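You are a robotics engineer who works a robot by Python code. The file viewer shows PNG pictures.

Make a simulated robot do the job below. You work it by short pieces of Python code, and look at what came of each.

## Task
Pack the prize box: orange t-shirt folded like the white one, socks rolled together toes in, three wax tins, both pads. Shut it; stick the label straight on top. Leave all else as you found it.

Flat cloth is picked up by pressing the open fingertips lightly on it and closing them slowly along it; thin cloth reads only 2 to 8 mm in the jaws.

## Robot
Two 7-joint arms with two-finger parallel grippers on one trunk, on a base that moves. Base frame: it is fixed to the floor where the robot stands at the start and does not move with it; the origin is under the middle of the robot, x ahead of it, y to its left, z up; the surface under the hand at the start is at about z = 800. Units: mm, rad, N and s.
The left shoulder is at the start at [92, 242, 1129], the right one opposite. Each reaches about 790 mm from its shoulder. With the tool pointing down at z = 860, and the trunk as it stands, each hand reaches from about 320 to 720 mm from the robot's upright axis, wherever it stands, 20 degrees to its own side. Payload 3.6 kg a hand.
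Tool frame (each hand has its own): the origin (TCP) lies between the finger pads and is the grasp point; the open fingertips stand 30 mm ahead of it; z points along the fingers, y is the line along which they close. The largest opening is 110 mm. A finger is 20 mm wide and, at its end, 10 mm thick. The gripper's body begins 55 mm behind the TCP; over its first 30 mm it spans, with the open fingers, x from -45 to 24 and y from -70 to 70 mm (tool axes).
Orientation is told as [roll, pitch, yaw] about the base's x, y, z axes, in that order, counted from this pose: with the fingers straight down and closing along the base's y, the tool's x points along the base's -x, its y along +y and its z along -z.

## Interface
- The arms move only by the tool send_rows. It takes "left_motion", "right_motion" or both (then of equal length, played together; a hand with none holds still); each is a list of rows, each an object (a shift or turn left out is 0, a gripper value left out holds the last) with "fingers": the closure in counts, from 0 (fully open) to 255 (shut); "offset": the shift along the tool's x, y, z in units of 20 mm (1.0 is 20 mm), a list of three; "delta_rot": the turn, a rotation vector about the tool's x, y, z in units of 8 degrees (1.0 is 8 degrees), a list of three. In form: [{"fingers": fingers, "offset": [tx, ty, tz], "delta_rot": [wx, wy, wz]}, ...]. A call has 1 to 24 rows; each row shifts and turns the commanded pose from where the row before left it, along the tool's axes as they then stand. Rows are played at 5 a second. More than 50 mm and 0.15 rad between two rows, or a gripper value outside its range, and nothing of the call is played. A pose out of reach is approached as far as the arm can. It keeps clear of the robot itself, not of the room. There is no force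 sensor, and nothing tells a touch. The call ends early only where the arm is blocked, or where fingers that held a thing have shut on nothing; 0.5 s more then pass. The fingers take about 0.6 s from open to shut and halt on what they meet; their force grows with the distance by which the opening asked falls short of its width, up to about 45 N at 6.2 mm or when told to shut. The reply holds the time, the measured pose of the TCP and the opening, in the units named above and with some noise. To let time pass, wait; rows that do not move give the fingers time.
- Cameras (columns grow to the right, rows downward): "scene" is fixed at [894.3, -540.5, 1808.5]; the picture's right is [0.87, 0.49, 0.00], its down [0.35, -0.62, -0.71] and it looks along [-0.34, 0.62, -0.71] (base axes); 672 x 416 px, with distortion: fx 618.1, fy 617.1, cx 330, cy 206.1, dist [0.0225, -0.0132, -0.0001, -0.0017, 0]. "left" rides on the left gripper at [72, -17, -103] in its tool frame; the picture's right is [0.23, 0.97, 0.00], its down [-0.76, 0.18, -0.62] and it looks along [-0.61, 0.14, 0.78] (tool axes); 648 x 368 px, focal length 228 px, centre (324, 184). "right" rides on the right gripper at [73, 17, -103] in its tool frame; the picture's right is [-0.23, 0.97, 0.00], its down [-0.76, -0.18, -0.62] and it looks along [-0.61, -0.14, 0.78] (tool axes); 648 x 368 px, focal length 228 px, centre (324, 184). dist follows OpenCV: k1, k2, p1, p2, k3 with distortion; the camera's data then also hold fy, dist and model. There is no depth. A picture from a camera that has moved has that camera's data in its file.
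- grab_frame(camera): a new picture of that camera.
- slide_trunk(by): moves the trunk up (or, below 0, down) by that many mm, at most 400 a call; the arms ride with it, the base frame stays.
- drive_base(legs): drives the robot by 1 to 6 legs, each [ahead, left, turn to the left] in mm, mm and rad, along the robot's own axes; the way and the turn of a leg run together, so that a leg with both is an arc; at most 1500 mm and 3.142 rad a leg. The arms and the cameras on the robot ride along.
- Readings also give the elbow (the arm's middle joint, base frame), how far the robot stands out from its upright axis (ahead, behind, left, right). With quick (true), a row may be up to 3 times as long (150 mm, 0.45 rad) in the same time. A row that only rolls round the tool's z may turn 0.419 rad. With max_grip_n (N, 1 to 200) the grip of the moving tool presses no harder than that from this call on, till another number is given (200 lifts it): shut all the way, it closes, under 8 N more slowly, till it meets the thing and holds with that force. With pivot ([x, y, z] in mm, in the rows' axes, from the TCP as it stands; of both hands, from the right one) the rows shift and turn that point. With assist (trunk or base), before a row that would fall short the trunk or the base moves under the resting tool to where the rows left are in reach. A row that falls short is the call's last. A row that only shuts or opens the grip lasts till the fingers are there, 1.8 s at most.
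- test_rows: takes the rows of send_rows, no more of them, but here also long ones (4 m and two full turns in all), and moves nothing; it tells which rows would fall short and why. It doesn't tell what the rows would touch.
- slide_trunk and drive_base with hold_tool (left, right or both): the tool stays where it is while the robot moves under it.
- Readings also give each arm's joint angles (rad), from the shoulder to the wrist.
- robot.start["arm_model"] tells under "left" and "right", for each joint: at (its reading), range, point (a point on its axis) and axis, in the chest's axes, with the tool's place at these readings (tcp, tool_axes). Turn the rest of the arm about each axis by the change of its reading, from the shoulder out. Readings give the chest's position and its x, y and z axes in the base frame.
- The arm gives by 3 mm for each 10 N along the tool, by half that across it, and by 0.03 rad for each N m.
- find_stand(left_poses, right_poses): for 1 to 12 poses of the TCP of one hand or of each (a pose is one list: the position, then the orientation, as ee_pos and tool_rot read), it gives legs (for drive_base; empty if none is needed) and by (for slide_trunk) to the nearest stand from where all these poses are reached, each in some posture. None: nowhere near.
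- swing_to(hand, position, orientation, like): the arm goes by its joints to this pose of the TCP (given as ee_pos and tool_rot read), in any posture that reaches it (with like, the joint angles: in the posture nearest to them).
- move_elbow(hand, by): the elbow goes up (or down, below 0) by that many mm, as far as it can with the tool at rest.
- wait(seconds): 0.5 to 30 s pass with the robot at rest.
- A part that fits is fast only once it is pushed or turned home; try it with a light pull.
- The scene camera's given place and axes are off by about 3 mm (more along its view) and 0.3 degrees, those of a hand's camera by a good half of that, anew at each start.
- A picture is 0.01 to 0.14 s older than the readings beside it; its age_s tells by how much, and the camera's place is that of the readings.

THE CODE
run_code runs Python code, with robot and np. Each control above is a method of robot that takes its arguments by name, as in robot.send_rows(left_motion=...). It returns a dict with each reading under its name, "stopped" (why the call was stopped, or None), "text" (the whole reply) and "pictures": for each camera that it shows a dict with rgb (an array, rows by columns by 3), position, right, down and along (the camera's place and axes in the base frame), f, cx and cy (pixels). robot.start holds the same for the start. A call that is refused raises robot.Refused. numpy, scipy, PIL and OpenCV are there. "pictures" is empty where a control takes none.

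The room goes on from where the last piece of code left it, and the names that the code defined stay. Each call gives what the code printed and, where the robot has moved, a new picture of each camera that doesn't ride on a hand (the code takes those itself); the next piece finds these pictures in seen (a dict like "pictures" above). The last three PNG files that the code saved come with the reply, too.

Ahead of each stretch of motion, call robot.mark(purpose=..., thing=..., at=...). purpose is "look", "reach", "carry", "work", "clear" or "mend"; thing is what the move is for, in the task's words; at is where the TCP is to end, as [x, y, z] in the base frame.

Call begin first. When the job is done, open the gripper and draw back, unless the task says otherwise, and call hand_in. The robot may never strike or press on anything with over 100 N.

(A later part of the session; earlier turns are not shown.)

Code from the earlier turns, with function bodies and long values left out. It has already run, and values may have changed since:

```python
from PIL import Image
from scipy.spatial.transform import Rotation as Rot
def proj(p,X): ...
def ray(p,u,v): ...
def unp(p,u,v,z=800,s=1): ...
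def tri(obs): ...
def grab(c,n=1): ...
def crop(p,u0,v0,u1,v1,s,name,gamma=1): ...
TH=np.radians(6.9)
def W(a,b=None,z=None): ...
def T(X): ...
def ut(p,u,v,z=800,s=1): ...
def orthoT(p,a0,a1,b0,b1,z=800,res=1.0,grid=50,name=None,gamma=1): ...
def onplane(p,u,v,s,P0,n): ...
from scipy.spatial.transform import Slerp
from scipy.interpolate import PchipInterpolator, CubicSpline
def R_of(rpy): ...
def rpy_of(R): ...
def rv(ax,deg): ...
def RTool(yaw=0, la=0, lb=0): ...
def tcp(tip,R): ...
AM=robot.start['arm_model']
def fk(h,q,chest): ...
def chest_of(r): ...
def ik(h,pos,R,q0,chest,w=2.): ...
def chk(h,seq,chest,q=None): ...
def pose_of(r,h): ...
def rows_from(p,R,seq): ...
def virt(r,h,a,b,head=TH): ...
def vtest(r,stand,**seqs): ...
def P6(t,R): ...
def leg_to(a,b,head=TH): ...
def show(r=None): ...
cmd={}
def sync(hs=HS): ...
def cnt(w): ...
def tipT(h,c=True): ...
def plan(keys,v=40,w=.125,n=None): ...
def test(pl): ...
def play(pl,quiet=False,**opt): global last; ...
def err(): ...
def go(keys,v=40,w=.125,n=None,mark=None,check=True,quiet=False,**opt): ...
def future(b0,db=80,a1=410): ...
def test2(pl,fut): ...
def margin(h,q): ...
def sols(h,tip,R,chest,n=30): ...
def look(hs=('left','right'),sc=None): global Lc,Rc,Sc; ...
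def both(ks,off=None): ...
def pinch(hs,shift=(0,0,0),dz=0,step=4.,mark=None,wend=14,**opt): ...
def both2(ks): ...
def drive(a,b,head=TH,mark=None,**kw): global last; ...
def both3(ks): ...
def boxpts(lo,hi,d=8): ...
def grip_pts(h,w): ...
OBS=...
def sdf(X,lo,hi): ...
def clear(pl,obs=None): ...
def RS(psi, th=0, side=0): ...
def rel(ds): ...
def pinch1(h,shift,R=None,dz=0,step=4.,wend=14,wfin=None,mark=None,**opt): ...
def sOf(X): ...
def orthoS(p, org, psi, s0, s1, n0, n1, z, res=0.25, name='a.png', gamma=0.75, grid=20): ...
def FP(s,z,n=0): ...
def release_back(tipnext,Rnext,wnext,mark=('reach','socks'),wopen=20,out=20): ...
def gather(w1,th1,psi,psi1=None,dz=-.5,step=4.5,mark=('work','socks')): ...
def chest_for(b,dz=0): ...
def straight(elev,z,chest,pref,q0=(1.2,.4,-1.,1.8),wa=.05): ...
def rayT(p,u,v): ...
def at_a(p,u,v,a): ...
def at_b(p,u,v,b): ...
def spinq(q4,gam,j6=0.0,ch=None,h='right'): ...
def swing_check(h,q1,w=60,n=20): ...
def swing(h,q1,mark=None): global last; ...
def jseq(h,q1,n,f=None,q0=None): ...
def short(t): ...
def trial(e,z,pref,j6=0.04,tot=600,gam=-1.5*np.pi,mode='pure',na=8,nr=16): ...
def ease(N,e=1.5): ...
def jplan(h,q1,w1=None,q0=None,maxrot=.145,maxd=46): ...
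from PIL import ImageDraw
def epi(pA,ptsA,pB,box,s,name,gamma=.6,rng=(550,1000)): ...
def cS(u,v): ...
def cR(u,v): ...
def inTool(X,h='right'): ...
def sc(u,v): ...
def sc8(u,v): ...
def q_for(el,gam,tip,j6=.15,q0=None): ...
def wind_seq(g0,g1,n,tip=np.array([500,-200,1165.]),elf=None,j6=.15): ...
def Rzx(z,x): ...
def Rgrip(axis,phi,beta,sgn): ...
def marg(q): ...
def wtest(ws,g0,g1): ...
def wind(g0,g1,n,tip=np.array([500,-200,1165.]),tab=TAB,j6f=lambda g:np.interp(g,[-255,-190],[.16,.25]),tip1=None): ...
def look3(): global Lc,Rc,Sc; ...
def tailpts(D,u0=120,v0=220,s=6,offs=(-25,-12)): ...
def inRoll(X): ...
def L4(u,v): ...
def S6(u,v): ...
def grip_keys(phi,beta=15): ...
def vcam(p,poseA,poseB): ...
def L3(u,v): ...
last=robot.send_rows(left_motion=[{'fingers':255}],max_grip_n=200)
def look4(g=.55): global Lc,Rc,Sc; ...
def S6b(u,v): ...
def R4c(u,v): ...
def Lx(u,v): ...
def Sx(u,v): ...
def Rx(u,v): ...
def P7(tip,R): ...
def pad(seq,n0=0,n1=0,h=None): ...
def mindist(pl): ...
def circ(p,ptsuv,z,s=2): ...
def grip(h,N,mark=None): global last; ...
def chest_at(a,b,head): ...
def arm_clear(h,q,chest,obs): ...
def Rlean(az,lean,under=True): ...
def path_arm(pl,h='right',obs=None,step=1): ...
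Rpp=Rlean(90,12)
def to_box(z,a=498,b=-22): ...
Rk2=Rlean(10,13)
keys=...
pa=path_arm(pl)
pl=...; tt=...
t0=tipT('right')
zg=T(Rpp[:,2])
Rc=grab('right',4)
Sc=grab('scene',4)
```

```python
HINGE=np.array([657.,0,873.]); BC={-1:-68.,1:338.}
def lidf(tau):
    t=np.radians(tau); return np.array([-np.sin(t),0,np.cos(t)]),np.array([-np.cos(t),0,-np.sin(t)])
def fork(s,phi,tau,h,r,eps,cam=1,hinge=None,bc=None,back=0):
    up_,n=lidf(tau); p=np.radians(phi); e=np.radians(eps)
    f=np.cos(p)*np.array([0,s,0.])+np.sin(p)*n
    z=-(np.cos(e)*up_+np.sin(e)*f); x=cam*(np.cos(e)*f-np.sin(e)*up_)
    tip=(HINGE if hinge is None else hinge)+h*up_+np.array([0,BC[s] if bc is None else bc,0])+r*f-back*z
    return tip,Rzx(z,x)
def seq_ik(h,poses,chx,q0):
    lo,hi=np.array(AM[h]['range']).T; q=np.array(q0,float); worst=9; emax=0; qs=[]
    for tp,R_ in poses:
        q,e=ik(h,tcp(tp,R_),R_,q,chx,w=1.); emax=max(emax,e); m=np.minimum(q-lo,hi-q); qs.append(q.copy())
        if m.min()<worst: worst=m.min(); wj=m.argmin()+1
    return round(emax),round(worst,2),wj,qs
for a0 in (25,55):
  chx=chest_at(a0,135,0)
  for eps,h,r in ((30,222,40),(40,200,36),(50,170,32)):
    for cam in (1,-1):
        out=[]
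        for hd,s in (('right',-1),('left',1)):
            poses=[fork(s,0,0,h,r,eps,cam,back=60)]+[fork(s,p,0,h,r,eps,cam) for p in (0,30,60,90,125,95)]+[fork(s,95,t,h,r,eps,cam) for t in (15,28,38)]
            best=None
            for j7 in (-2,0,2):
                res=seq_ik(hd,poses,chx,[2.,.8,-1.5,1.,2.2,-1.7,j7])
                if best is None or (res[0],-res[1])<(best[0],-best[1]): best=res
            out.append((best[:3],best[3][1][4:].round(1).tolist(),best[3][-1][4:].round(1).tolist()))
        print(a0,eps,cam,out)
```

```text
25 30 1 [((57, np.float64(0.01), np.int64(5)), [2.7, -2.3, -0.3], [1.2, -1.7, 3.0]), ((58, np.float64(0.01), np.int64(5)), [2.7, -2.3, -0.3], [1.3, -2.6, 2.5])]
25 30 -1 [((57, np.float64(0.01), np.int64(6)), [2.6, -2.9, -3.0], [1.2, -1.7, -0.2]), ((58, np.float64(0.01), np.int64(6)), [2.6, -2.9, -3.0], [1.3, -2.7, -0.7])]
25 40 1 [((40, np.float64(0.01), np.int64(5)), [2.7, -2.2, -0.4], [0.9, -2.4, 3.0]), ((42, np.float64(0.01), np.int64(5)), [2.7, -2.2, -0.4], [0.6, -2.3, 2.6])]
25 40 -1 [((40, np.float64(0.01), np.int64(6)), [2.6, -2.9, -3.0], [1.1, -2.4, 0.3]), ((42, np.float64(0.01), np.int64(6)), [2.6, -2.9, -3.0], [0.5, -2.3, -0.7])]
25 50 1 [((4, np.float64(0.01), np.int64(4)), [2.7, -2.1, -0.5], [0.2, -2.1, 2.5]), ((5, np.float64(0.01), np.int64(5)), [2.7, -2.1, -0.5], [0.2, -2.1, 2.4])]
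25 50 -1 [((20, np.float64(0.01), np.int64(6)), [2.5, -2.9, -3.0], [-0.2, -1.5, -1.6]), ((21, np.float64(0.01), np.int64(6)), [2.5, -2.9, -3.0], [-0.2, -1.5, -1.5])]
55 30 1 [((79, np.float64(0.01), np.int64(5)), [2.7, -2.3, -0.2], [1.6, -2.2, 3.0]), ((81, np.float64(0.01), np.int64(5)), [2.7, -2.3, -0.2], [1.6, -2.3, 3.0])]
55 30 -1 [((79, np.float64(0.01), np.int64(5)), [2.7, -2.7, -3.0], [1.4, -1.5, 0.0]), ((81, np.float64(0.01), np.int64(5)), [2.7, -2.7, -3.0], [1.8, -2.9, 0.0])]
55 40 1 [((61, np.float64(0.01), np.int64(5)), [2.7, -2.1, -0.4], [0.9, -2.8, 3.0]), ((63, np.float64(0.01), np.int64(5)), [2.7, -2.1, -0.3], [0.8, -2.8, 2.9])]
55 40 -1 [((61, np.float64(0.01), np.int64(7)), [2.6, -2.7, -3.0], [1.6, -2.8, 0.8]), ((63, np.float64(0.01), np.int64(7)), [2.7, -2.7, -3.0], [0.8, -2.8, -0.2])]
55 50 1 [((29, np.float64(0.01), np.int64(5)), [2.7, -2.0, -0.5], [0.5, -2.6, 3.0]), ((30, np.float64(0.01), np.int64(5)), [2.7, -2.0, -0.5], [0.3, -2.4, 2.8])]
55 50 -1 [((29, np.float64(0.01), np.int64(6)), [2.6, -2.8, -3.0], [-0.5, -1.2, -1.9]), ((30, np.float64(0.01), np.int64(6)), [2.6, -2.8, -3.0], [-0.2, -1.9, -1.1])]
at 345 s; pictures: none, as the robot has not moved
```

```python
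for dz in (120,200,280):
 for a0 in (25,70):
  c,C=chest_at(a0,135,0); chx=(c+[0,0,dz],C)
  for eps,h,r in ((30,222,40),(45,190,34)):
    for cam in (1,-1):
        out=[]
        for hd,s in (('right',-1),):
            poses=[fork(s,0,0,h,r,eps,cam,back=60)]+[fork(s,p,0,h,r,eps,cam) for p in (0,30,60,90,125,95)]+[fork(s,95,t,h,r,eps,cam) for t in (15,28,38)]
            best=None
            for j7 in (-2,0,2):
                res=seq_ik(hd,poses,chx,[1.6,.6,-1.3,1.,2.,-1.7,j7])
                if best is None or (res[0],-res[1])<(best[0],-best[1]): best=res
            print(dz,a0,eps,cam,best[0],float(best[1]),int(best[2]),best[3][1].round(1).tolist(),best[3][5].round(1).tolist(),best[3][-1].round(1).tolist())
```

```text
120 25 30 1 13 0.01 4 [1.8, 0.7, -1.4, 1.0, 2.6, -1.8, -0.7] [2.1, 0.5, -1.9, 1.7, 1.9, -1.8, 2.4] [1.6, 0.8, -2.2, 2.5, 0.6, -2.2, 2.8]
120 25 30 -1 19 0.01 6 [1.3, 0.4, -0.2, 1.1, 2.3, -2.9, -3.0] [1.5, 0.5, -1.1, 1.7, 1.9, -2.6, -0.5] [1.1, 0.9, -1.7, 2.5, 0.4, -2.1, -0.8]
120 25 45 1 0 0.12 4 [1.4, 0.6, -0.9, 0.9, 2.5, -2.0, -0.7] [0.9, 0.0, -0.5, 1.8, 0.7, -2.7, 2.0] [0.3, 0.8, -0.9, 2.3, -0.4, -1.5, 1.9]
120 25 45 -1 38 0.01 6 [1.2, 0.3, 0.0, 1.2, 2.3, -2.9, -3.0] [0.8, -0.2, -0.3, 1.8, 0.2, -2.4, -1.7] [0.0, 0.5, -0.6, 2.3, -0.6, -1.1, -1.7]
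120 70 30 1 42 0.01 4 [1.8, 0.8, -1.5, 1.3, 2.6, -1.7, -0.6] [2.2, 0.5, -1.9, 1.9, 1.9, -1.8, 2.5] [1.4, 0.7, -2.1, 2.5, 0.6, -2.6, 3.0]
120 70 30 -1 43 0.01 7 [1.2, 0.5, -0.3, 1.3, 2.5, -2.8, -3.0] [1.6, 0.6, -1.3, 1.9, 2.0, -2.5, -0.4] [1.6, 0.6, -2.4, 2.5, 1.0, -2.8, 0.4]
120 70 45 1 3 0.01 4 [1.6, 0.9, -1.3, 1.2, 2.6, -1.6, -0.8] [1.8, 0.5, -1.7, 2.0, 1.7, -2.3, 2.9] [1.1, 0.9, -2.0, 2.4, 0.0, -2.2, 2.7]
120 70 45 -1 13 0.01 6 [1.1, 0.4, -0.0, 1.3, 2.5, -2.9, -3.0] [0.7, -0.2, -0.3, 2.0, 0.3, -2.5, -1.6] [-0.0, 0.6, -0.7, 2.4, -0.6, -1.2, -1.5]
200 25 30 1 0 0.13 4 [1.6, 0.7, -1.4, 1.0, 2.4, -1.7, -0.8] [1.8, 0.5, -1.7, 1.7, 1.7, -1.9, 2.4] [1.1, 0.9, -1.9, 2.3, 0.1, -1.9, 2.5]
200 25 30 -1 44 0.01 6 [1.1, 0.3, -0.1, 1.2, 2.2, -2.9, -3.0] [0.8, -0.2, -0.2, 1.7, 0.6, -2.6, -1.5] [0.0, 0.6, -0.6, 2.3, -0.2, -1.3, -1.7]
200 25 45 1 0 0.32 4 [1.3, 0.6, -0.9, 0.8, 2.4, -1.9, -0.9] [0.7, 0.0, -0.5, 1.7, 0.4, -2.3, 1.8] [0.2, 0.7, -0.9, 2.1, -0.7, -1.2, 2.0]
200 25 45 -1 53 0.01 3 [1.5, 0.6, -1.3, 0.8, 2.6, -1.7, 2.1] [1.4, 0.5, -1.5, 1.7, 2.9, 2.2, 1.0] [0.3, 0.7, -1.0, 2.1, 1.7, 1.3, 1.3]
200 70 30 1 0 0.01 4 [1.6, 0.8, -1.5, 1.3, 2.4, -1.6, -0.7] [1.8, 0.6, -1.8, 1.9, 1.7, -1.9, 2.6] [1.1, 0.9, -2.0, 2.4, 0.1, -2.1, 2.6]
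200 70 30 -1 18 0.01 6 [1.0, 0.4, -0.1, 1.4, 2.3, -2.9, -3.0] [0.7, -0.2, -0.2, 1.9, 0.7, -2.8, -1.3] [-0.0, 0.7, -0.8, 2.4, -0.3, -1.4, -1.5]
200 70 45 1 0 0.18 5 [1.4, 0.8, -1.3, 1.2, 2.6, -1.5, -1.0] [0.7, 0.2, -0.7, 1.9, 0.7, -2.5, 2.1] [0.3, 0.8, -1.2, 2.2, -0.7, -1.5, 2.2]
200 70 45 -1 45 0.01 6 [0.9, 0.3, 0.1, 1.3, 2.3, -2.9, -3.0] [0.5, -0.3, -0.3, 1.9, -0.1, -2.0, -1.9] [-0.2, 0.4, -0.5, 2.2, -1.0, -0.8, -1.5]
280 25 30 1 0 0.34 4 [1.5, 0.6, -1.4, 0.9, 2.3, -1.6, -1.0] [1.4, 0.5, -1.5, 1.6, 1.4, -2.0, 2.4] [0.8, 0.8, -1.7, 2.1, -0.2, -1.7, 2.4]
280 25 30 -1 78 0.01 6 [1.0, 0.2, -0.1, 1.2, 2.0, -2.9, -3.0] [0.7, -0.2, -0.2, 1.6, 0.3, -2.2, -1.7] [-0.1, 0.4, -0.5, 2.1, -0.5, -0.9, -1.8]
280 25 45 1 0 0.35 2 [1.3, 0.4, -0.9, 0.5, 2.3, -1.8, -1.2] [0.6, -0.1, -0.4, 1.6, 0.0, -1.9, 1.5] [0.1, 0.5, -0.7, 1.8, -1.1, -1.0, 2.1]
280 25 45 -1 35 0.01 5 [1.3, 0.5, -1.2, 0.5, 2.5, -1.7, 1.9] [1.3, 0.4, -1.5, 1.6, 2.9, 2.0, 1.2] [0.3, 0.6, -1.1, 1.8, 1.6, 1.3, 1.6]
280 70 30 1 0 0.23 4 [1.5, 0.8, -1.5, 1.2, 2.3, -1.4, -0.9] [1.4, 0.6, -1.5, 1.8, 1.4, -2.0, 2.6] [0.8, 0.8, -1.8, 2.2, -0.2, -1.8, 2.5]
280 70 30 -1 53 0.01 6 [0.9, 0.3, -0.1, 1.4, 2.1, -2.9, -3.0] [0.5, -0.3, -0.2, 1.8, 0.2, -2.2, -1.7] [-0.3, 0.4, -0.5, 2.2, -0.7, -0.9, -1.7]
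280 70 45 1 0 0.34 2 [1.1, 0.7, -0.9, 1.0, 2.3, -1.6, -1.0] [0.4, -0.1, -0.4, 1.8, 0.0, -1.9, 1.5] [-0.0, 0.5, -0.8, 1.8, -1.2, -1.0, 2.2]
280 70 45 -1 6 0.01 5 [1.3, 0.7, -1.4, 1.0, 2.6, -1.4, 1.9] [0.9, 0.4, -1.1, 1.8, 2.3, 2.3, 0.7] [0.2, 0.7, -1.1, 1.8, 1.5, 1.4, 1.6]
at 345 s; pictures: none, as the robot has not moved
```

```python
drive(45,140,TH,mark=('reach','box lid: side flaps',W([480,28,995])))
last=robot.slide_trunk(by=220); sync(); show(); print(last['chest axes'])
look(['left','right'])
```

```text
stopped: None t 347.9
left tipT [435.  531.2 965.1] zT [0.136, -0.004, -0.991] yT [0.99, -0.0, 0.14] w 60.2 q [1.02, 1.57, -0.63, 2.26, 2.26, -1.98, -0.22] elb [ 169.6  694.7 1136. ]
right tipT [483.7  29.3 964.6] zT [0.097, 0.101, -0.99] yT [-0.73, 0.68, -0.0] w 44.9 q [1.99, 0.67, -1.64, 2.11, 2.19, -1.71, 1.13] elb [ 391.  -273.9 1186.1]
base [ 45.8 141.2] -0.31 chest [ 117.7  141.3 1135.3] [-249.0, 514.0]
stopped: None t 351.3
left tipT [ 435.3  531.4 1184.3] zT [0.134, -0.004, -0.991] yT [0.99, -0.0, 0.13] w 60.2 q [1.06, 1.35, -0.78, 2.06, 2.25, -2.15, -0.17] elb [ 170.1  682.5 1324.9]
right tipT [ 483.7   29.3 1183.2] zT [0.1, 0.101, -0.99] yT [-0.73, 0.68, -0.0] w 44.9 q [1.87, 0.61, -1.74, 1.89, 2.19, -1.63, 0.92] elb [ 342.7 -256.8 1419. ]
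base [ 45.9 141.3] -0.37 chest [  60.9  141.3 1354.1] [-469.0, 294.0]
[[0.9927, 0.114, -0.0399], [-0.1141, 0.9935, -0.0001], [0.0396, 0.0047, 0.9992]]
at 351 s; pictures: scene, L.png, R.png
```

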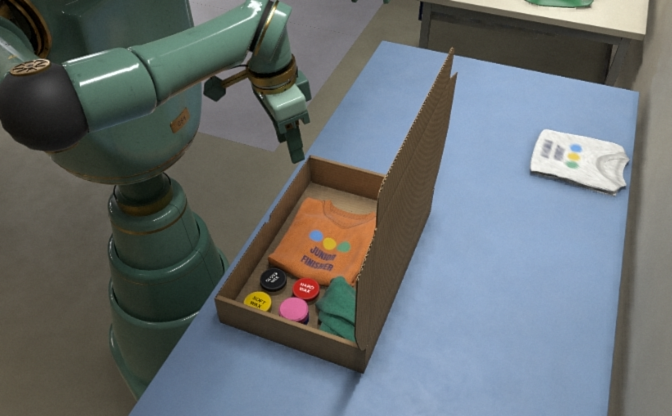

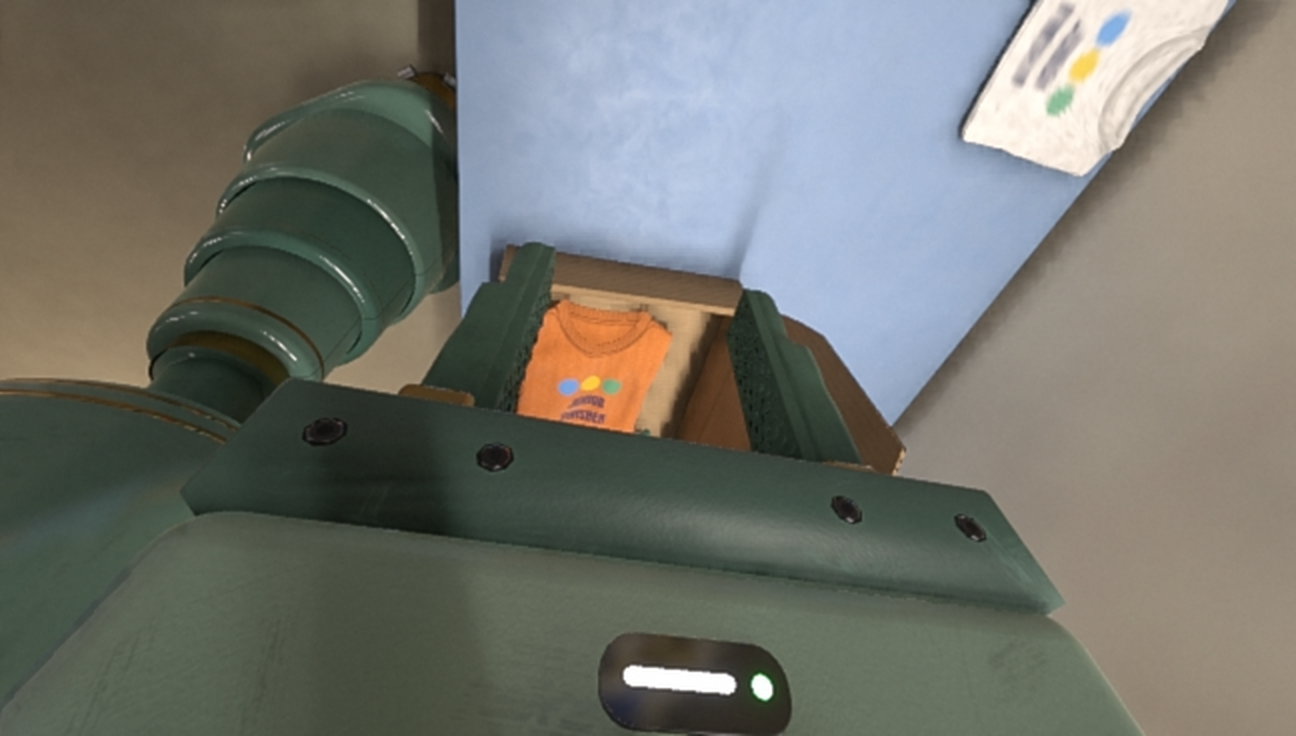

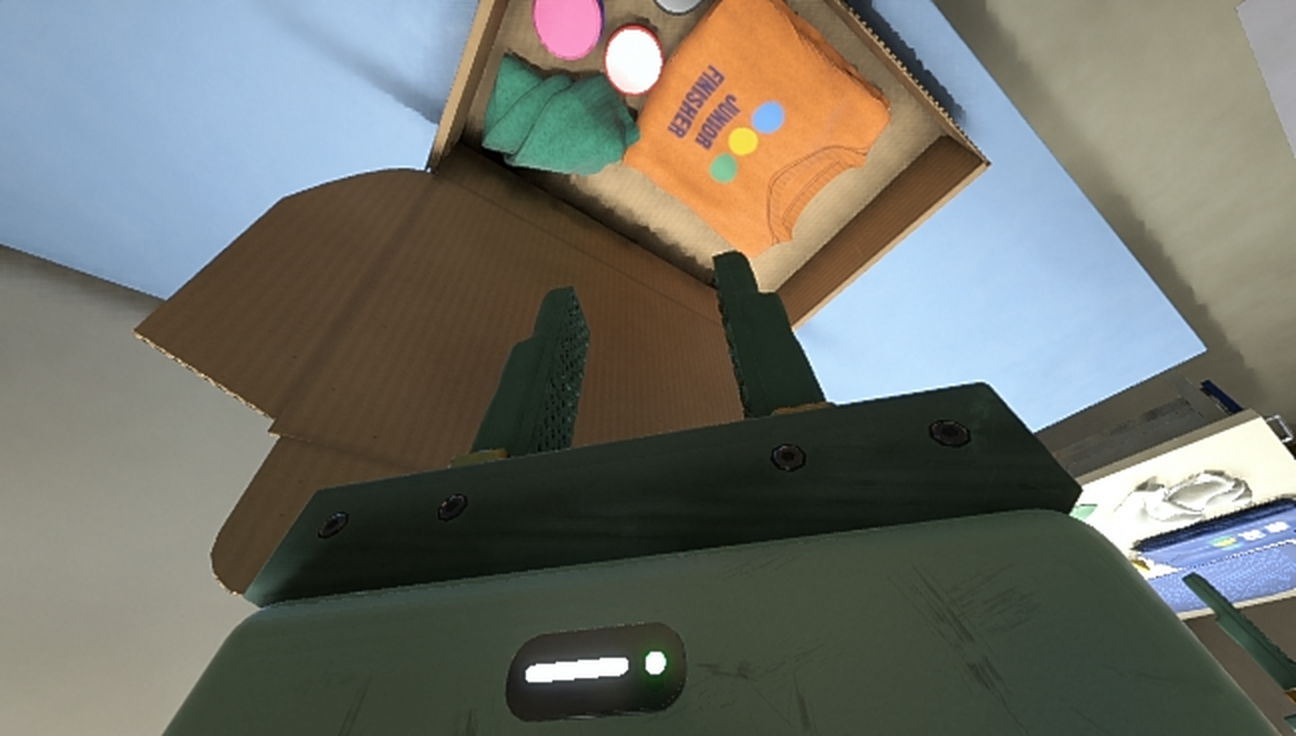

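```python
Rlid=grab('right',4); Llid=grab('left',4); Slid=grab('scene',6)
import cv2
def orthoP(p,O,e1,e2,r1,r2,res,name,gamma=.7,grid=20):
    u=np.arange(r1[0],r1[1],res); v=np.arange(r2[1],r2[0],-res); U,V=np.meshgrid(u,v)
    X=W_(np.array(O,float)+U[...,None]*np.array(e1,float)+V[...,None]*np.array(e2,float))
    uv=proj(p,X).astype(np.float32); a=(255*(p['rgb']/255.)**gamma).astype(np.uint8)
    im=Image.fromarray(cv2.remap(a,uv[...,0],uv[...,1],cv2.INTER_CUBIC)); d=ImageDraw.Draw(im,'RGBA')
    for g in np.arange(np.ceil(r1[0]/grid)*grid,r1[1],grid): x=(g-r1[0])/res; d.line([x,0,x,im.size[1]],fill=(255,255,255,60)); d.text((x+2,2),str(int(g)),fill='yellow')
    for g in np.arange(np.ceil(r2[0]/grid)*grid,r2[1],grid): y=(r2[1]-g)/res; d.line([0,y,im.size[0],y],fill=(255,255,255,60)); d.text((2,y+1),str(int(g)),fill='yellow')
    im.save(name)
def W_(X): return X@np.column_stack([W([1,0,0]),W([0,1,0]),W([0,0,1])]).T
orthoP(Rlid,[655,0,0],[0,1,0],[0,0,1],(-170,60),(850,1250),.4,'c.png')
crop(Slid,340,30,480,380,3,'d.png',.7)
orthoT(Rlid,480,680,-110,110,z=835,res=.25,grid=20,name='e.png',gamma=.7)
```

```text
at 351 s; pictures: c.png, d.png, e.png
```

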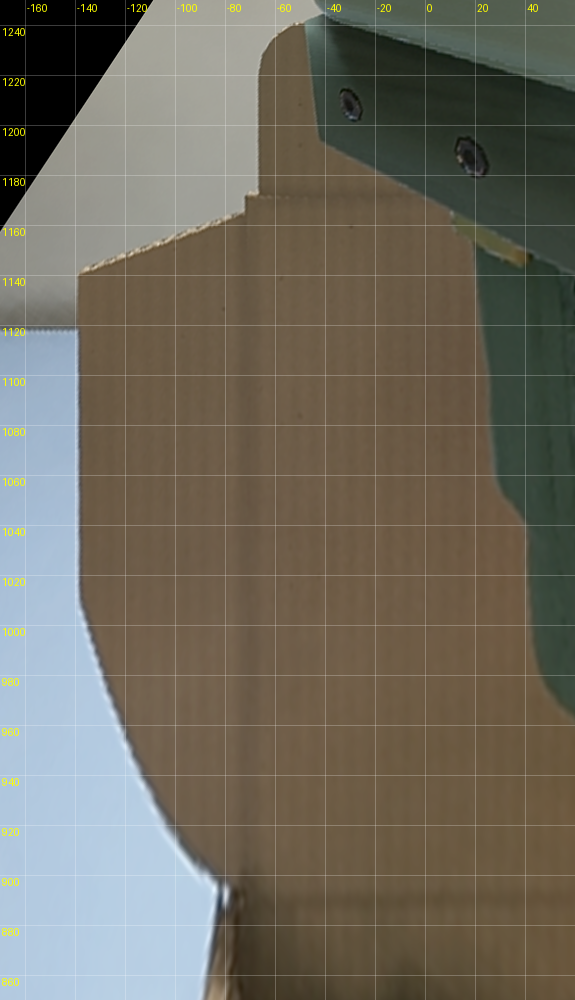

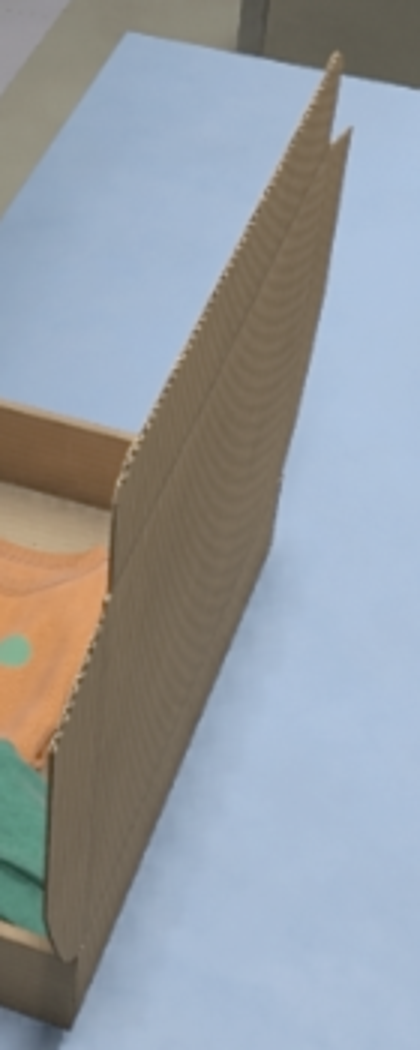

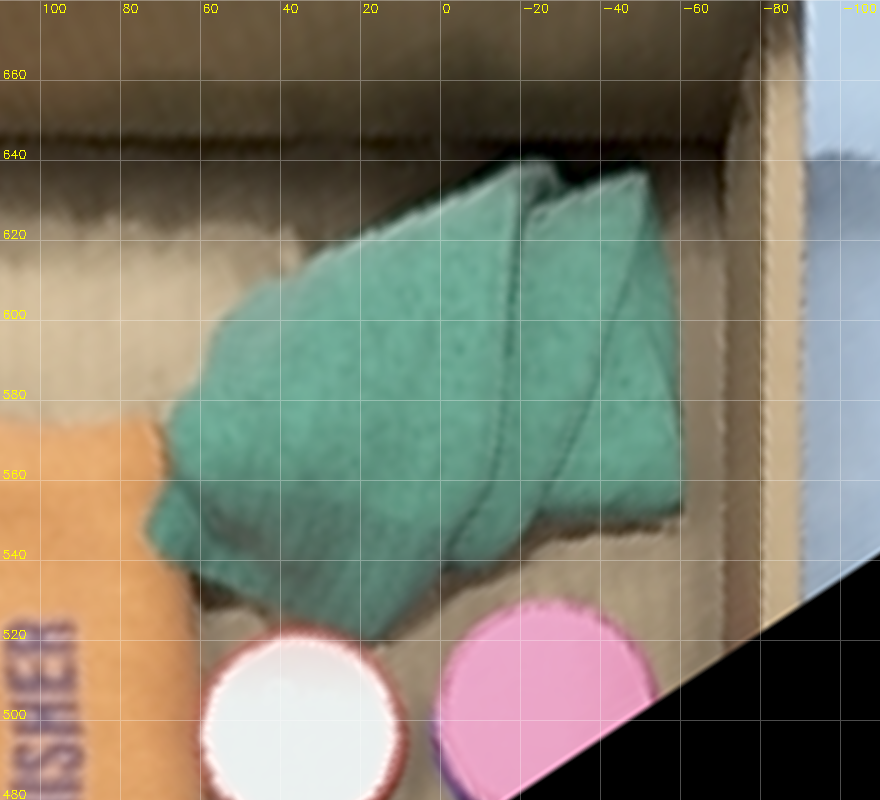

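```python
HINGE=np.array([660.,0,876.]); BC={-1:-72.,1:338.}
for a0 in (46,80,105):
  chx=chest_at(a0,135,0)
  for eps,h,r in ((40,215,36),(50,205,34),(58,190,30)):
        for hd,s in (('right',-1),('left',1)):
            poses=[fork(s,0,0,h,r,eps,1,back=60)]+[fork(s,p,0,h,r,eps,1) for p in (0,30,60,90,125,95)]+[fork(s,95,t,h+t*.3,r,eps-t*.5,1) for t in (15,30,45,60)]
            res=seq_ik(hd,poses,chx,[1.6,.6,-1.3,1.,2.,-1.7,-.5])
            print(a0,eps,hd,res[0],float(res[1]),int(res[2]),res[3][1].round(1).tolist(),res[3][5].round(1).tolist(),res[3][-1].round(1).tolist())
```

```text
46 40 right 246 0.01 4 [1.4, 0.3, -0.9, 0.2, 2.3, -1.9, -1.1] [1.4, -0.3, -2.0, 0.0, 1.8, -1.7, 1.7] [0.1, 0.8, -1.1, 2.1, -0.5, -1.3, 2.1]
46 40 left 4 0.16 4 [1.4, 0.3, -0.9, 0.2, 2.3, -1.9, -1.1] [0.8, 0.2, -0.7, 1.6, 0.8, -2.3, 2.0] [0.1, 0.8, -1.1, 2.1, -0.5, -1.3, 2.1]
46 50 right 224 0.01 4 [1.3, 0.3, -0.8, 0.2, 2.3, -1.9, -1.2] [1.3, -0.4, -2.1, 0.0, 1.6, -1.6, 1.9] [-0.5, -0.2, -0.0, 1.9, -2.5, 0.0, 2.4]
46 50 left 223 0.01 4 [1.3, 0.3, -0.8, 0.2, 2.3, -1.9, -1.2] [1.3, -0.4, -2.0, 0.0, 1.5, -1.6, 1.9] [-0.5, -0.2, -0.0, 1.9, -2.5, 0.0, 2.4]
46 58 right 201 0.01 4 [1.2, 0.4, -0.7, 0.2, 2.4, -1.9, -1.2] [1.2, -0.4, -2.1, 0.0, 1.3, -1.6, 2.1] [0.1, 0.7, -1.1, 1.8, -1.0, -1.3, 2.4]
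46 58 left 200 0.01 4 [1.2, 0.3, -0.6, 0.2, 2.3, -1.9, -1.2] [1.2, -0.4, -1.6, 0.0, 0.8, -1.6, 2.1] [0.1, 0.7, -1.1, 1.8, -1.0, -1.3, 2.4]
80 40 right 0 0.17 4 [1.2, 0.6, -1.0, 0.8, 2.4, -1.8, -0.9] [0.8, 0.2, -0.7, 1.7, 0.9, -2.5, 2.1] [0.0, 0.8, -1.2, 2.1, -0.6, -1.4, 2.1]
80 40 left 0 0.17 4 [1.2, 0.6, -1.0, 0.8, 2.4, -1.8, -0.9] [0.8, 0.2, -0.7, 1.7, 0.9, -2.5, 2.1] [0.1, 0.8, -1.2, 2.1, -0.6, -1.4, 2.1]
80 50 right 0 0.24 4 [1.2, 0.5, -0.9, 0.7, 2.5, -1.9, -1.0] [0.5, -0.0, -0.5, 1.8, 0.1, -2.1, 1.6] [-0.2, 0.6, -0.8, 2.0, -1.0, -1.1, 2.1]
80 50 left 0 0.24 4 [1.2, 0.5, -0.9, 0.7, 2.5, -1.9, -1.0] [0.5, -0.0, -0.5, 1.7, 0.1, -2.1, 1.6] [-0.2, 0.6, -0.8, 2.0, -1.0, -1.1, 2.1]
80 58 right 5 0.16 4 [1.2, 0.4, -0.7, 0.4, 2.5, -2.0, -1.1] [0.3, -0.2, -0.3, 1.7, -0.4, -1.6, 1.3] [-0.3, 0.4, -0.6, 1.8, -1.5, -0.8, 2.3]
80 58 left 4 0.16 4 [1.1, 0.4, -0.7, 0.4, 2.4, -2.0, -1.1] [0.3, -0.2, -0.3, 1.7, -0.4, -1.6, 1.3] [-0.3, 0.4, -0.6, 1.8, -1.5, -0.9, 2.3]
105 40 right 0 0.1 4 [1.2, 0.7, -1.1, 1.1, 2.4, -1.7, -0.8] [0.7, 0.2, -0.6, 1.8, 0.9, -2.6, 2.1] [-0.0, 0.8, -1.1, 2.2, -0.6, -1.4, 2.2]
105 40 left 0 0.1 4 [1.2, 0.7, -1.1, 1.1, 2.4, -1.7, -0.8] [0.7, 0.2, -0.6, 1.8, 0.9, -2.6, 2.1] [-0.0, 0.8, -1.2, 2.2, -0.6, -1.4, 2.2]
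105 50 right 0 0.17 4 [1.1, 0.7, -0.9, 0.9, 2.5, -1.8, -1.0] [0.4, 0.0, -0.5, 1.9, 0.2, -2.2, 1.6] [-0.3, 0.7, -0.9, 2.0, -1.0, -1.2, 2.2]
105 50 left 0 0.18 4 [1.1, 0.7, -0.9, 0.9, 2.5, -1.8, -0.9] [0.4, -0.0, -0.5, 1.8, 0.2, -2.2, 1.6] [-0.2, 0.7, -0.9, 2.0, -1.0, -1.2, 2.2]
105 58 right 0 0.19 5 [1.0, 0.6, -0.8, 0.8, 2.5, -1.9, -1.0] [0.3, -0.2, -0.4, 1.8, -0.4, -1.7, 1.3] [-0.4, 0.5, -0.6, 1.9, -1.5, -0.9, 2.3]
105 58 left 0 0.19 5 [1.0, 0.6, -0.8, 0.8, 2.5, -1.8, -1.0] [0.3, -0.2, -0.4, 1.8, -0.4, -1.7, 1.3] [-0.4, 0.5, -0.6, 1.8, -1.5, -1.0, 2.3]
at 351 s; pictures: none, as the robot has not moved
```

```python
EPS,HF,RF=48,208,33
drive(90,136,TH,mark=('reach','box lid: side flaps',tcp(*fork(-1,0,0,HF,RF,EPS,1,back=85))))
OBS['lid']=([655,-72,876],[663,338,1168]); OBS['fflap']=([655,-67,1168],[663,333,1241]); OBS['rflap']=([655,-140,890],[663,-72,1160]); OBS['lflap']=([655,338,890],[663,406,1160])
tr,Rr=fork(-1,0,0,HF,RF,EPS,1,back=85); tl,Rl=fork(1,0,0,HF,RF,EPS,1,back=85); print(tr,tl)
def mid(h,R1,s): return Slerp([0,1],Rot.from_matrix([cmd[h][1],R1]))(s).as_matrix()
pl=plan({'right':[((575,-150,1160),mid('right',Rr,.7),40),(tr,Rr,36)],'left':[((580,500,1160),mid('left',Rl,.7),44),(tl,Rl,36)]},v=[34,24])
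tt=short(test(pl)); print(len(pl['right']),tt); clear(pl); print(path_arm(pl,'right',[OBS['lid'],OBS['fflap'],OBS['rflap']],2),path_arm(pl,'left',[OBS['lid'],OBS['fflap'],OBS['lflap']],2))
```

```text
stopped: None t 352.8
left tipT [ 477.4  528.6 1184.6] zT [0.135, -0.003, -0.991] yT [0.99, 0.0, 0.13] w 60.2 q [1.06, 1.35, -0.78, 2.06, 2.25, -2.15, -0.17] elb [ 210.8  677.5 1325.2]
right tipT [ 528.9   26.5 1184.3] zT [0.098, 0.101, -0.99] yT [-0.73, 0.68, -0.0] w 44.9 q [1.87, 0.61, -1.74, 1.89, 2.19, -1.63, 0.92] elb [ 388.5 -260.7 1420.2]
base [ 87.4 135.9] 0.03 chest [ 105.4  136.4 1354.5] [-468.0, 295.0]
[ 660.  -168.2 1140.9] [ 660.   434.2 1140.9]
13 OK
 clear right {'fing-rflap': (19, 9)}
 clear left {}
[110, 100, 116, 119, 107, 98, 97] [227, 211, 191, 171, 145, 115, 97]
at 353 s; pictures: scene
```

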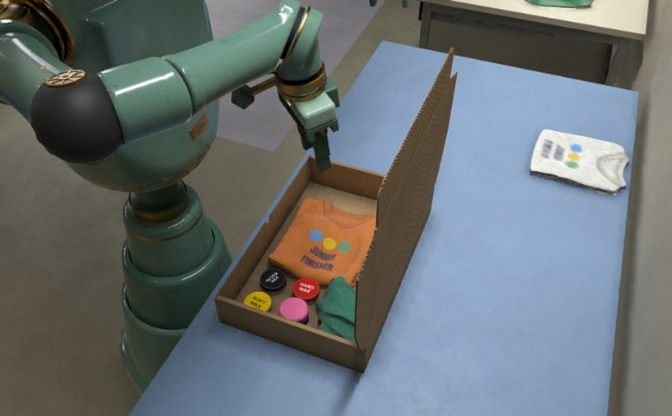

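```python
robot.mark(purpose='reach',thing='box lid: side flaps',at=[round(float(x),1) for x in pl['right'][-1][0]])
play(pl,max_grip_n=10)
Rc=grab('right',4); Lc=grab('left',4); Sc=grab('scene',4)
crop(Rc,0,0,648,368,2,'R.png',0.7); crop(Lc,0,0,648,368,2,'L.png',0.7)
```

```text
rows 13
stopped: None t 356.0
left tipT [ 658.7  433.7 1141.7] zT [-0.001, -0.743, -0.669] yT [1.0, -0.0, -0.0] w 36.0 q [1.21, 0.64, -0.72, 0.73, 2.49, -2.13, -0.8] elb [ 373.5  548.  1270.9]
right tipT [ 658.5 -168.1 1141.4] zT [0.001, 0.744, -0.668] yT [-1.0, -0.0, -0.0] w 36.0 q [1.35, 0.71, -1.18, 0.7, 2.75, -1.95, -0.98] elb [ 371.9 -289.8 1300. ]
base [ 87.4 135.9] 0.03 chest [ 104.1  136.  1354.5] [-468.0, 295.0]
 err left [-1.3 -0.5  0.9] [-0.0, 0.001, -0.0]
 err right [-1.5  0.1  0.5] [0.001, -0.003, 0.001]
at 356 s; pictures: scene, R.png, L.png
```

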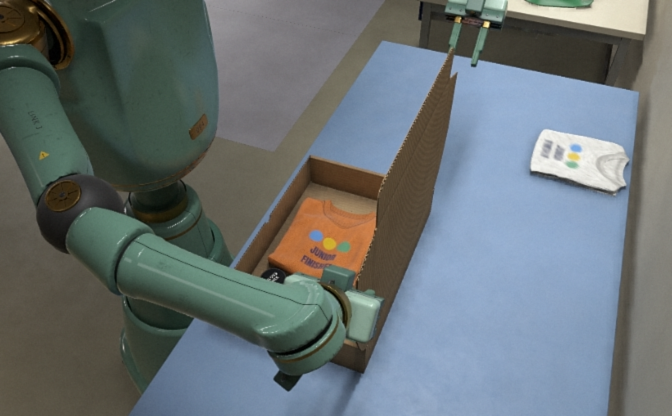

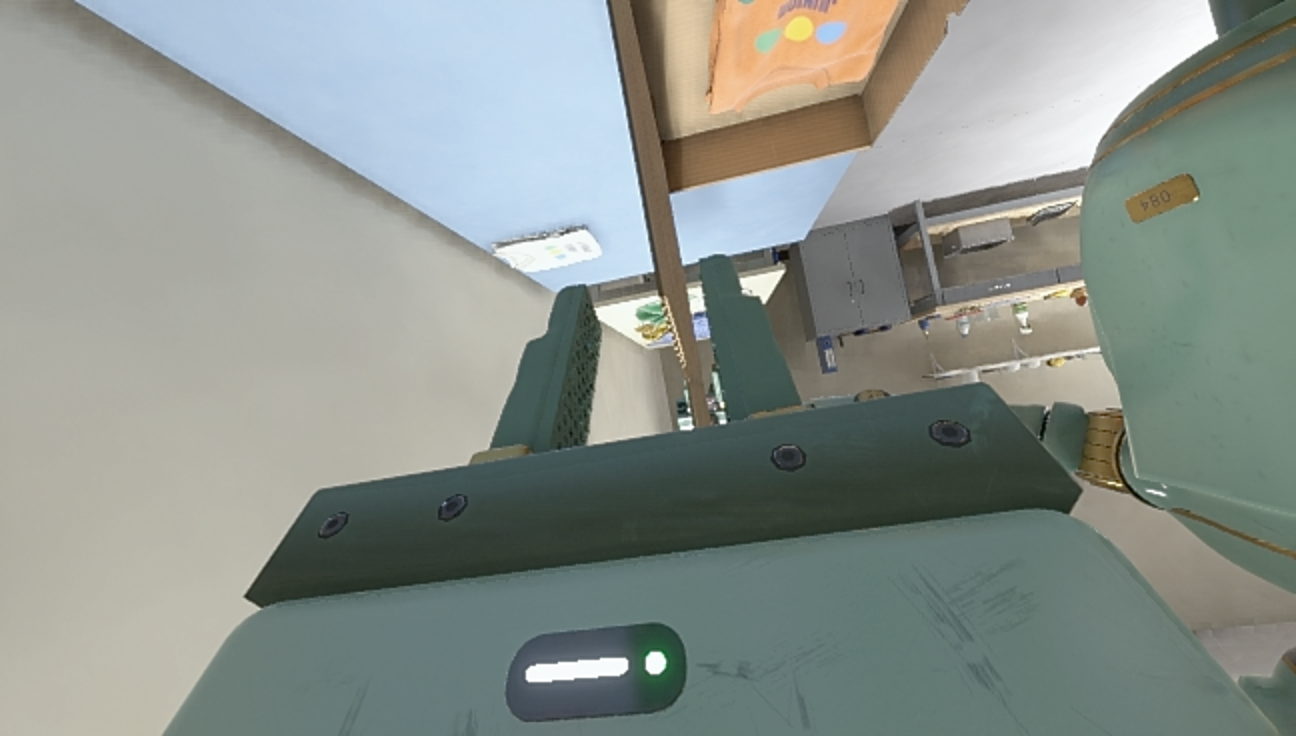

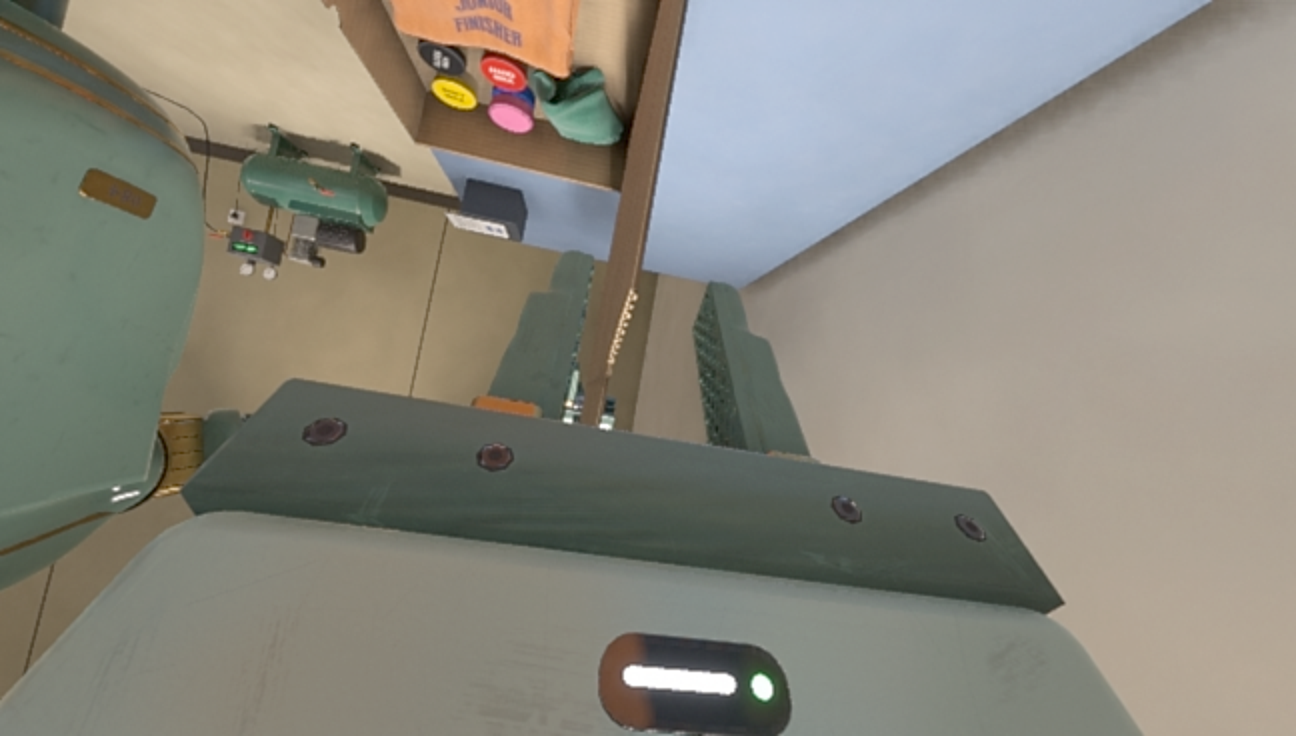

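```python
Rfk,Lfk=Rc,Lc
X,r=tri([(Rc,664,297,2),(Rlid,134,331,2)]); print('R corner',T(X).round(1),r.round(1))
X,r=tri([(Rc,684,370,2),(Rlid,273,418,2)]); print('R crease top',T(X).round(1),r.round(1))
X,r=tri([(Lc,633,292,2),(Llid,906,452,2)]); print('L corner',T(X).round(1),r.round(1))
for uv in ((664,297),(655,250),(640,170),(625,90),(611,5)): print('R edge',at_b(Rc,uv[0]/2,uv[1]/2,-139).round(1))
for uv in ((633,292),(645,240),(660,150),(686,5)): print('L edge',at_b(Lc,uv[0]/2,uv[1]/2,408).round(1))
print('L crease top',[at_b(Lc,609/2,372/2,b).round(1) for b in (335,340,345)])
print('L corner',[at_b(Lc,633/2,292/2,b).round(1) for b in (400,405,410)])
# far wall corners
print('R sees left wall top back/front',ut(Rc,671,193,875,2).round(),ut(Rc,872,147,875,2).round(),' L sees right wall',ut(Lc,620,190,873,2).round(),ut(Lc,416,140,873,2).round())
print('L lid view wall',ut(Llid,742,283,873,2).round(),ut(Llid,505,245,873,2).round(),ut(Llid,640,300,873,2).round())
print('R lid view left wall',ut(Rlid,988,163,875,2).round(),ut(Rlid,978,160,875,2).round(),ut(Rlid,797,330,875,2).round(),ut(Rlid,790,325,875,2).round())
crop(Rc,280,100,400,230,7,'c.png',.8); crop(Lc,260,100,380,230,7,'d.png',.8); crop(Llid,340,120,480,250,7,'e.png',.7)
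```

```text
R corner [ 656.9 -139.6 1137.9] [1.5 1.3]
R crease top [ 657.8  -73.7 1163. ] [0. 0.]
L corner [ 656.3  407.8 1135.2] [0.5 0.3]
R edge [ 656.1 -139.  1137.1]
R edge [ 656.4 -139.  1118. ]
R edge [ 656.9 -139.  1084.8]
R edge [ 657.3 -139.  1050.7]
R edge [ 657.  -139.  1013.8]
L edge [ 656.7  408.  1135.8]
L edge [ 657.7  408.  1114.7]
L edge [ 657.3  408.  1077.8]
L edge [ 657.4  408.  1015.8]
L crease top [array([ 657.5,  335. , 1164.1]), array([ 657.2,  340. , 1164.3]), array([ 656.9,  345. , 1164.6])]
L corner [array([ 657.3,  400. , 1133.9]), array([ 656.9,  405. , 1135.1]), array([ 656.5,  410. , 1136.2])]
R sees left wall top back/front [659. 356. 875.] [369. 359. 875.]  L sees right wall [651. -82. 873.] [362. -79. 873.]
L lid view wall [622. 386. 873.] [363. 389. 873.] [511. 347. 873.]
R lid view left wall [373. 354. 875.] [376. 344. 875.] [619. 360. 875.] [618. 346. 875.]
at 356 s; pictures: c.png, d.png, e.png
```

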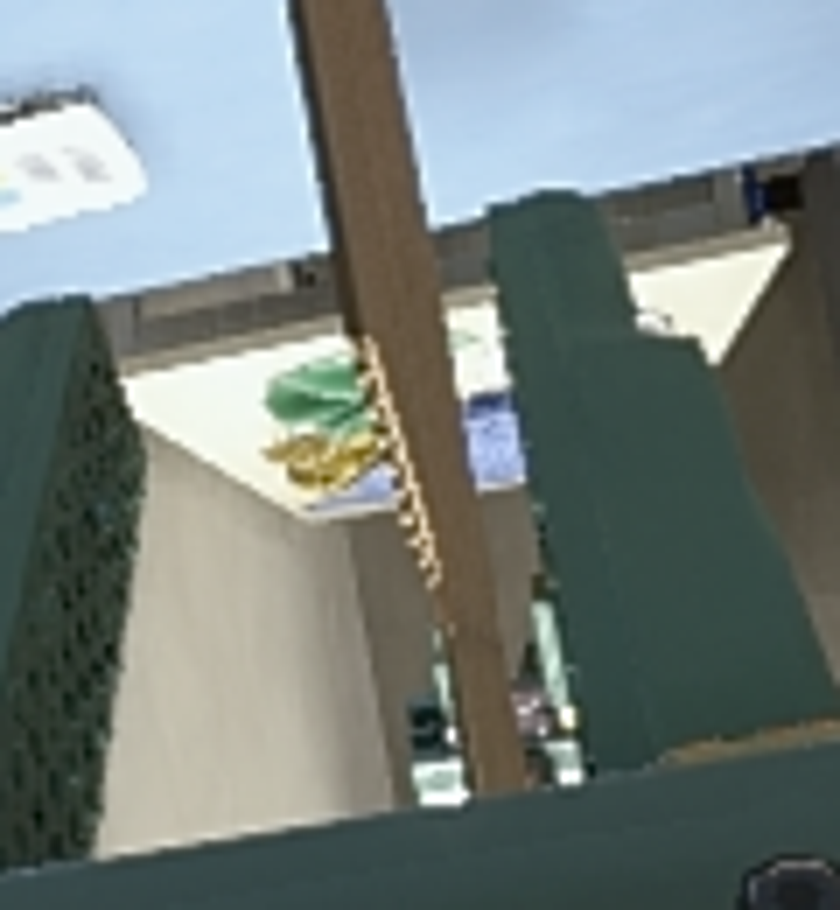

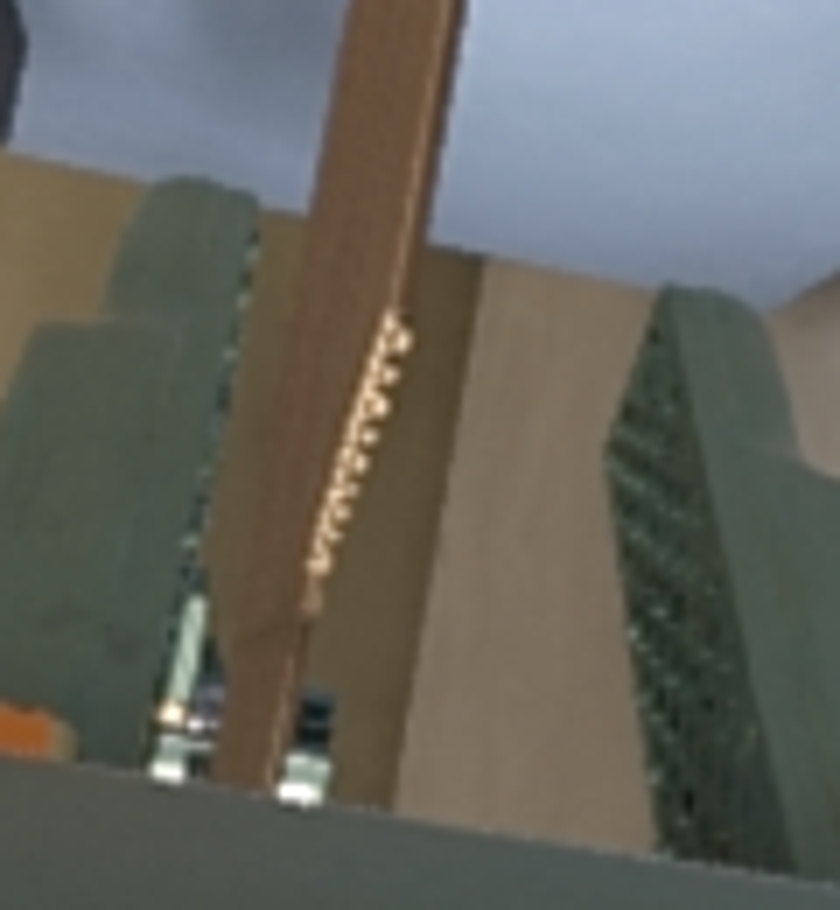

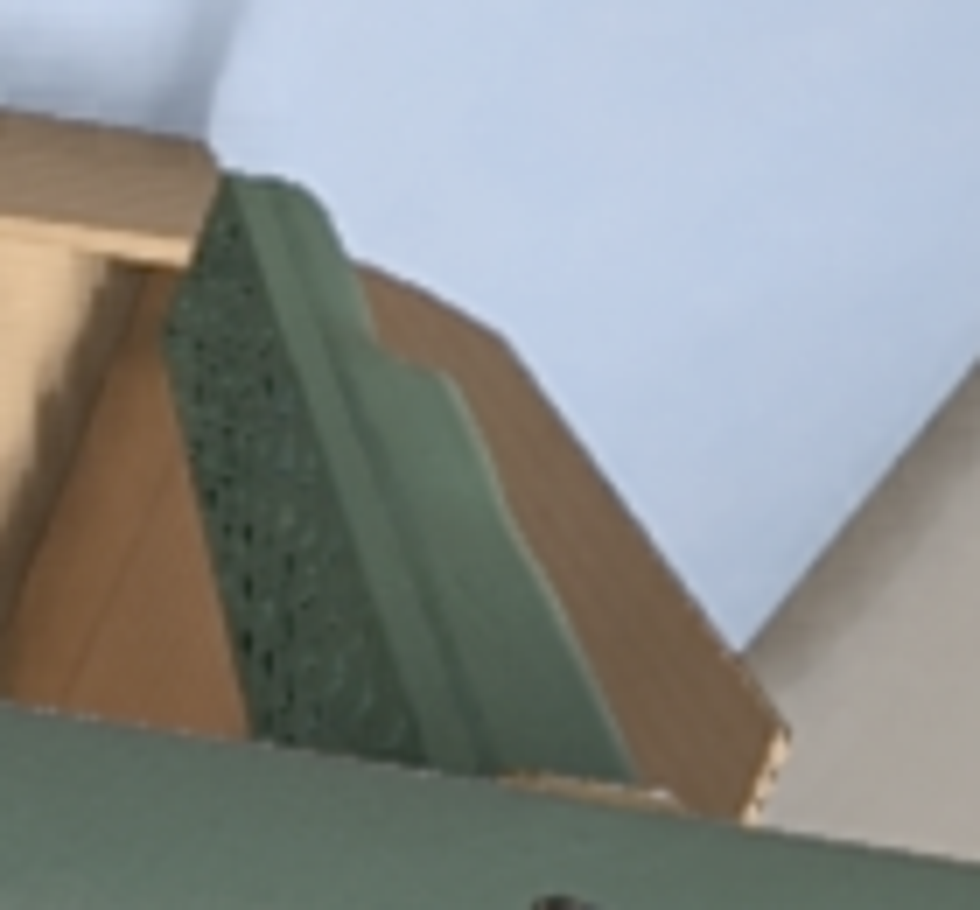

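```python
HINGE=np.array([658.,0,876.]); BC={-1:-71.5,1:340.}
FK=dict(phi=0,tau=0,h=HF,r=RF,eps=EPS,back=85,w=36)
def fork_plan(keys,n,hs=(('right',-1),('left',1)),start=None):
    """keys: list of dicts of changed parameters; n rows; flowing"""
    st=dict(start or FK); K=[dict(st)]
    for k in keys: st=dict(st); st.update(k); K.append(st)
    names=['phi','tau','h','r','eps','back','w']; Y=np.array([[k[x] for x in names] for k in K],float)
    d=np.array([max(abs(b[0]-a[0])/8,abs(b[1]-a[1])/5,abs(b[5]-a[5])/18,abs(b[4]-a[4])/8,abs(b[6]-a[6])/25,.5) for a,b in zip(Y[:-1],Y[1:])]); tk=np.r_[0,np.cumsum(d)]/d.sum()
    Z=PchipInterpolator(tk,Y)(ease(n)) if len(K)>2 else Y[0]+np.outer(ease(n),Y[1]-Y[0])
    out={}
    for h,s in hs:
        out[h]=[]
        for z in Z:
            tp,R_=fork(s,z[0],z[1],z[2],z[3],z[4],1,back=z[5]); out[h].append((tcp(tp,R_),R_,cnt(z[6])))
    return out,K[-1]
def maxstep(pl): return [(round(max(np.linalg.norm(r['offset']) for r in rows_from(*cmd[h],s))*20),round(max(np.linalg.norm(r['delta_rot']) for r in rows_from(*cmd[h],s))*np.radians(8),3)) for h,s in pl.items()]
plA,FKA=fork_plan([dict(back=20,w=22),dict(back=0,w=8.5)],7)
plB,FKB=fork_plan([dict(phi=130)],18,start=FKA)
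pl={h:plA[h]+plB[h] for h in plA}; print(maxstep(pl),test(pl),mindist(pl))
for h in pl:
    q=np.array(last[h+'_joint angles']); 
    for p,R_,f in pl[h]: q,e=ik(h,p,R_,q,chest_of(last))
    pts=fk(h,q,chest_of(last))[2]; print(h,q.round(2),'wrist',T(pts[5]).round(),'elbow',T(pts[3]).round())
```

```text
[(15, np.float64(0.138)), (15, np.float64(0.138))] every row is in reach (39, 24)
right [ 0.6  0.1 -0.6  1.7  0.4 -2.3  1.9] wrist [ 507.   55. 1231.] elbow [ 306. -105. 1099.]
left [ 0.5 -0.1 -0.5  1.7  0.2 -2.2  1.7] wrist [ 508.  214. 1231.] elbow [ 290.  342. 1091.]
at 356 s; pictures: scene
```

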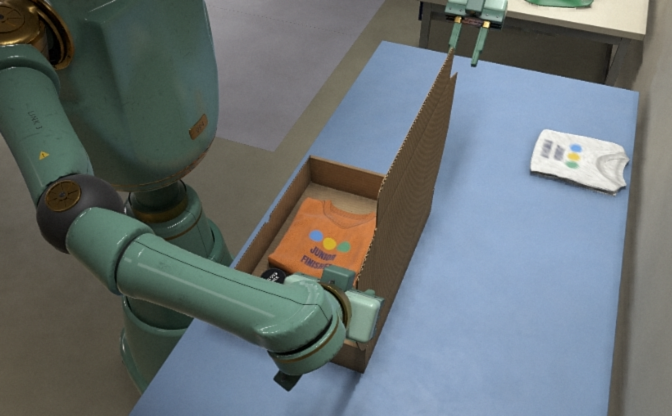

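```python
robot.mark(purpose='reach',thing='box lid: side flaps',at=[round(float(x),1) for x in plA['right'][-1][0]])
play(plA,max_grip_n=10); FK=FKA
def lookF(z=False):
    global Rc,Lc,Sc
    Rc=grab('right',2); Lc=grab('left',2); Sc=grab('scene',3)
    if z: crop(Rc,240,60,420,230,5,'R.png',0.7); crop(Lc,230,60,410,230,5,'L.png',0.7)
    else: crop(Rc,0,0,648,368,2,'R.png',0.7); crop(Lc,0,0,648,368,2,'L.png',0.7)
lookF(True)
```

```text
rows 7
stopped: None t 358.1
left tipT [ 657.6  372.5 1084.1] zT [0.002, -0.741, -0.672] yT [1.0, -0.0, 0.0] w 12.2 q [1.06, 0.58, -0.71, 0.87, 2.33, -1.91, -0.86] elb [ 367.8  532.7 1229.9]
right tipT [ 657.6 -104.2 1084.2] zT [-0.005, 0.744, -0.668] yT [-1.0, -0.0, 0.0] w 12.2 q [1.16, 0.64, -0.98, 0.85, 2.5, -1.78, -0.96] elb [ 368.9 -272.3 1251. ]
base [ 87.4 135.9] 0.03 chest [ 104.9  136.2 1353.6] [-468.0, 295.0]
 err left [-0.4 -0.5  0.1] [0.004, -0.004, -0.001]
 err right [-0.4  0.3  0.2] [0.001, 0.003, 0.003]
at 358 s; pictures: scene, R.png, L.png
```

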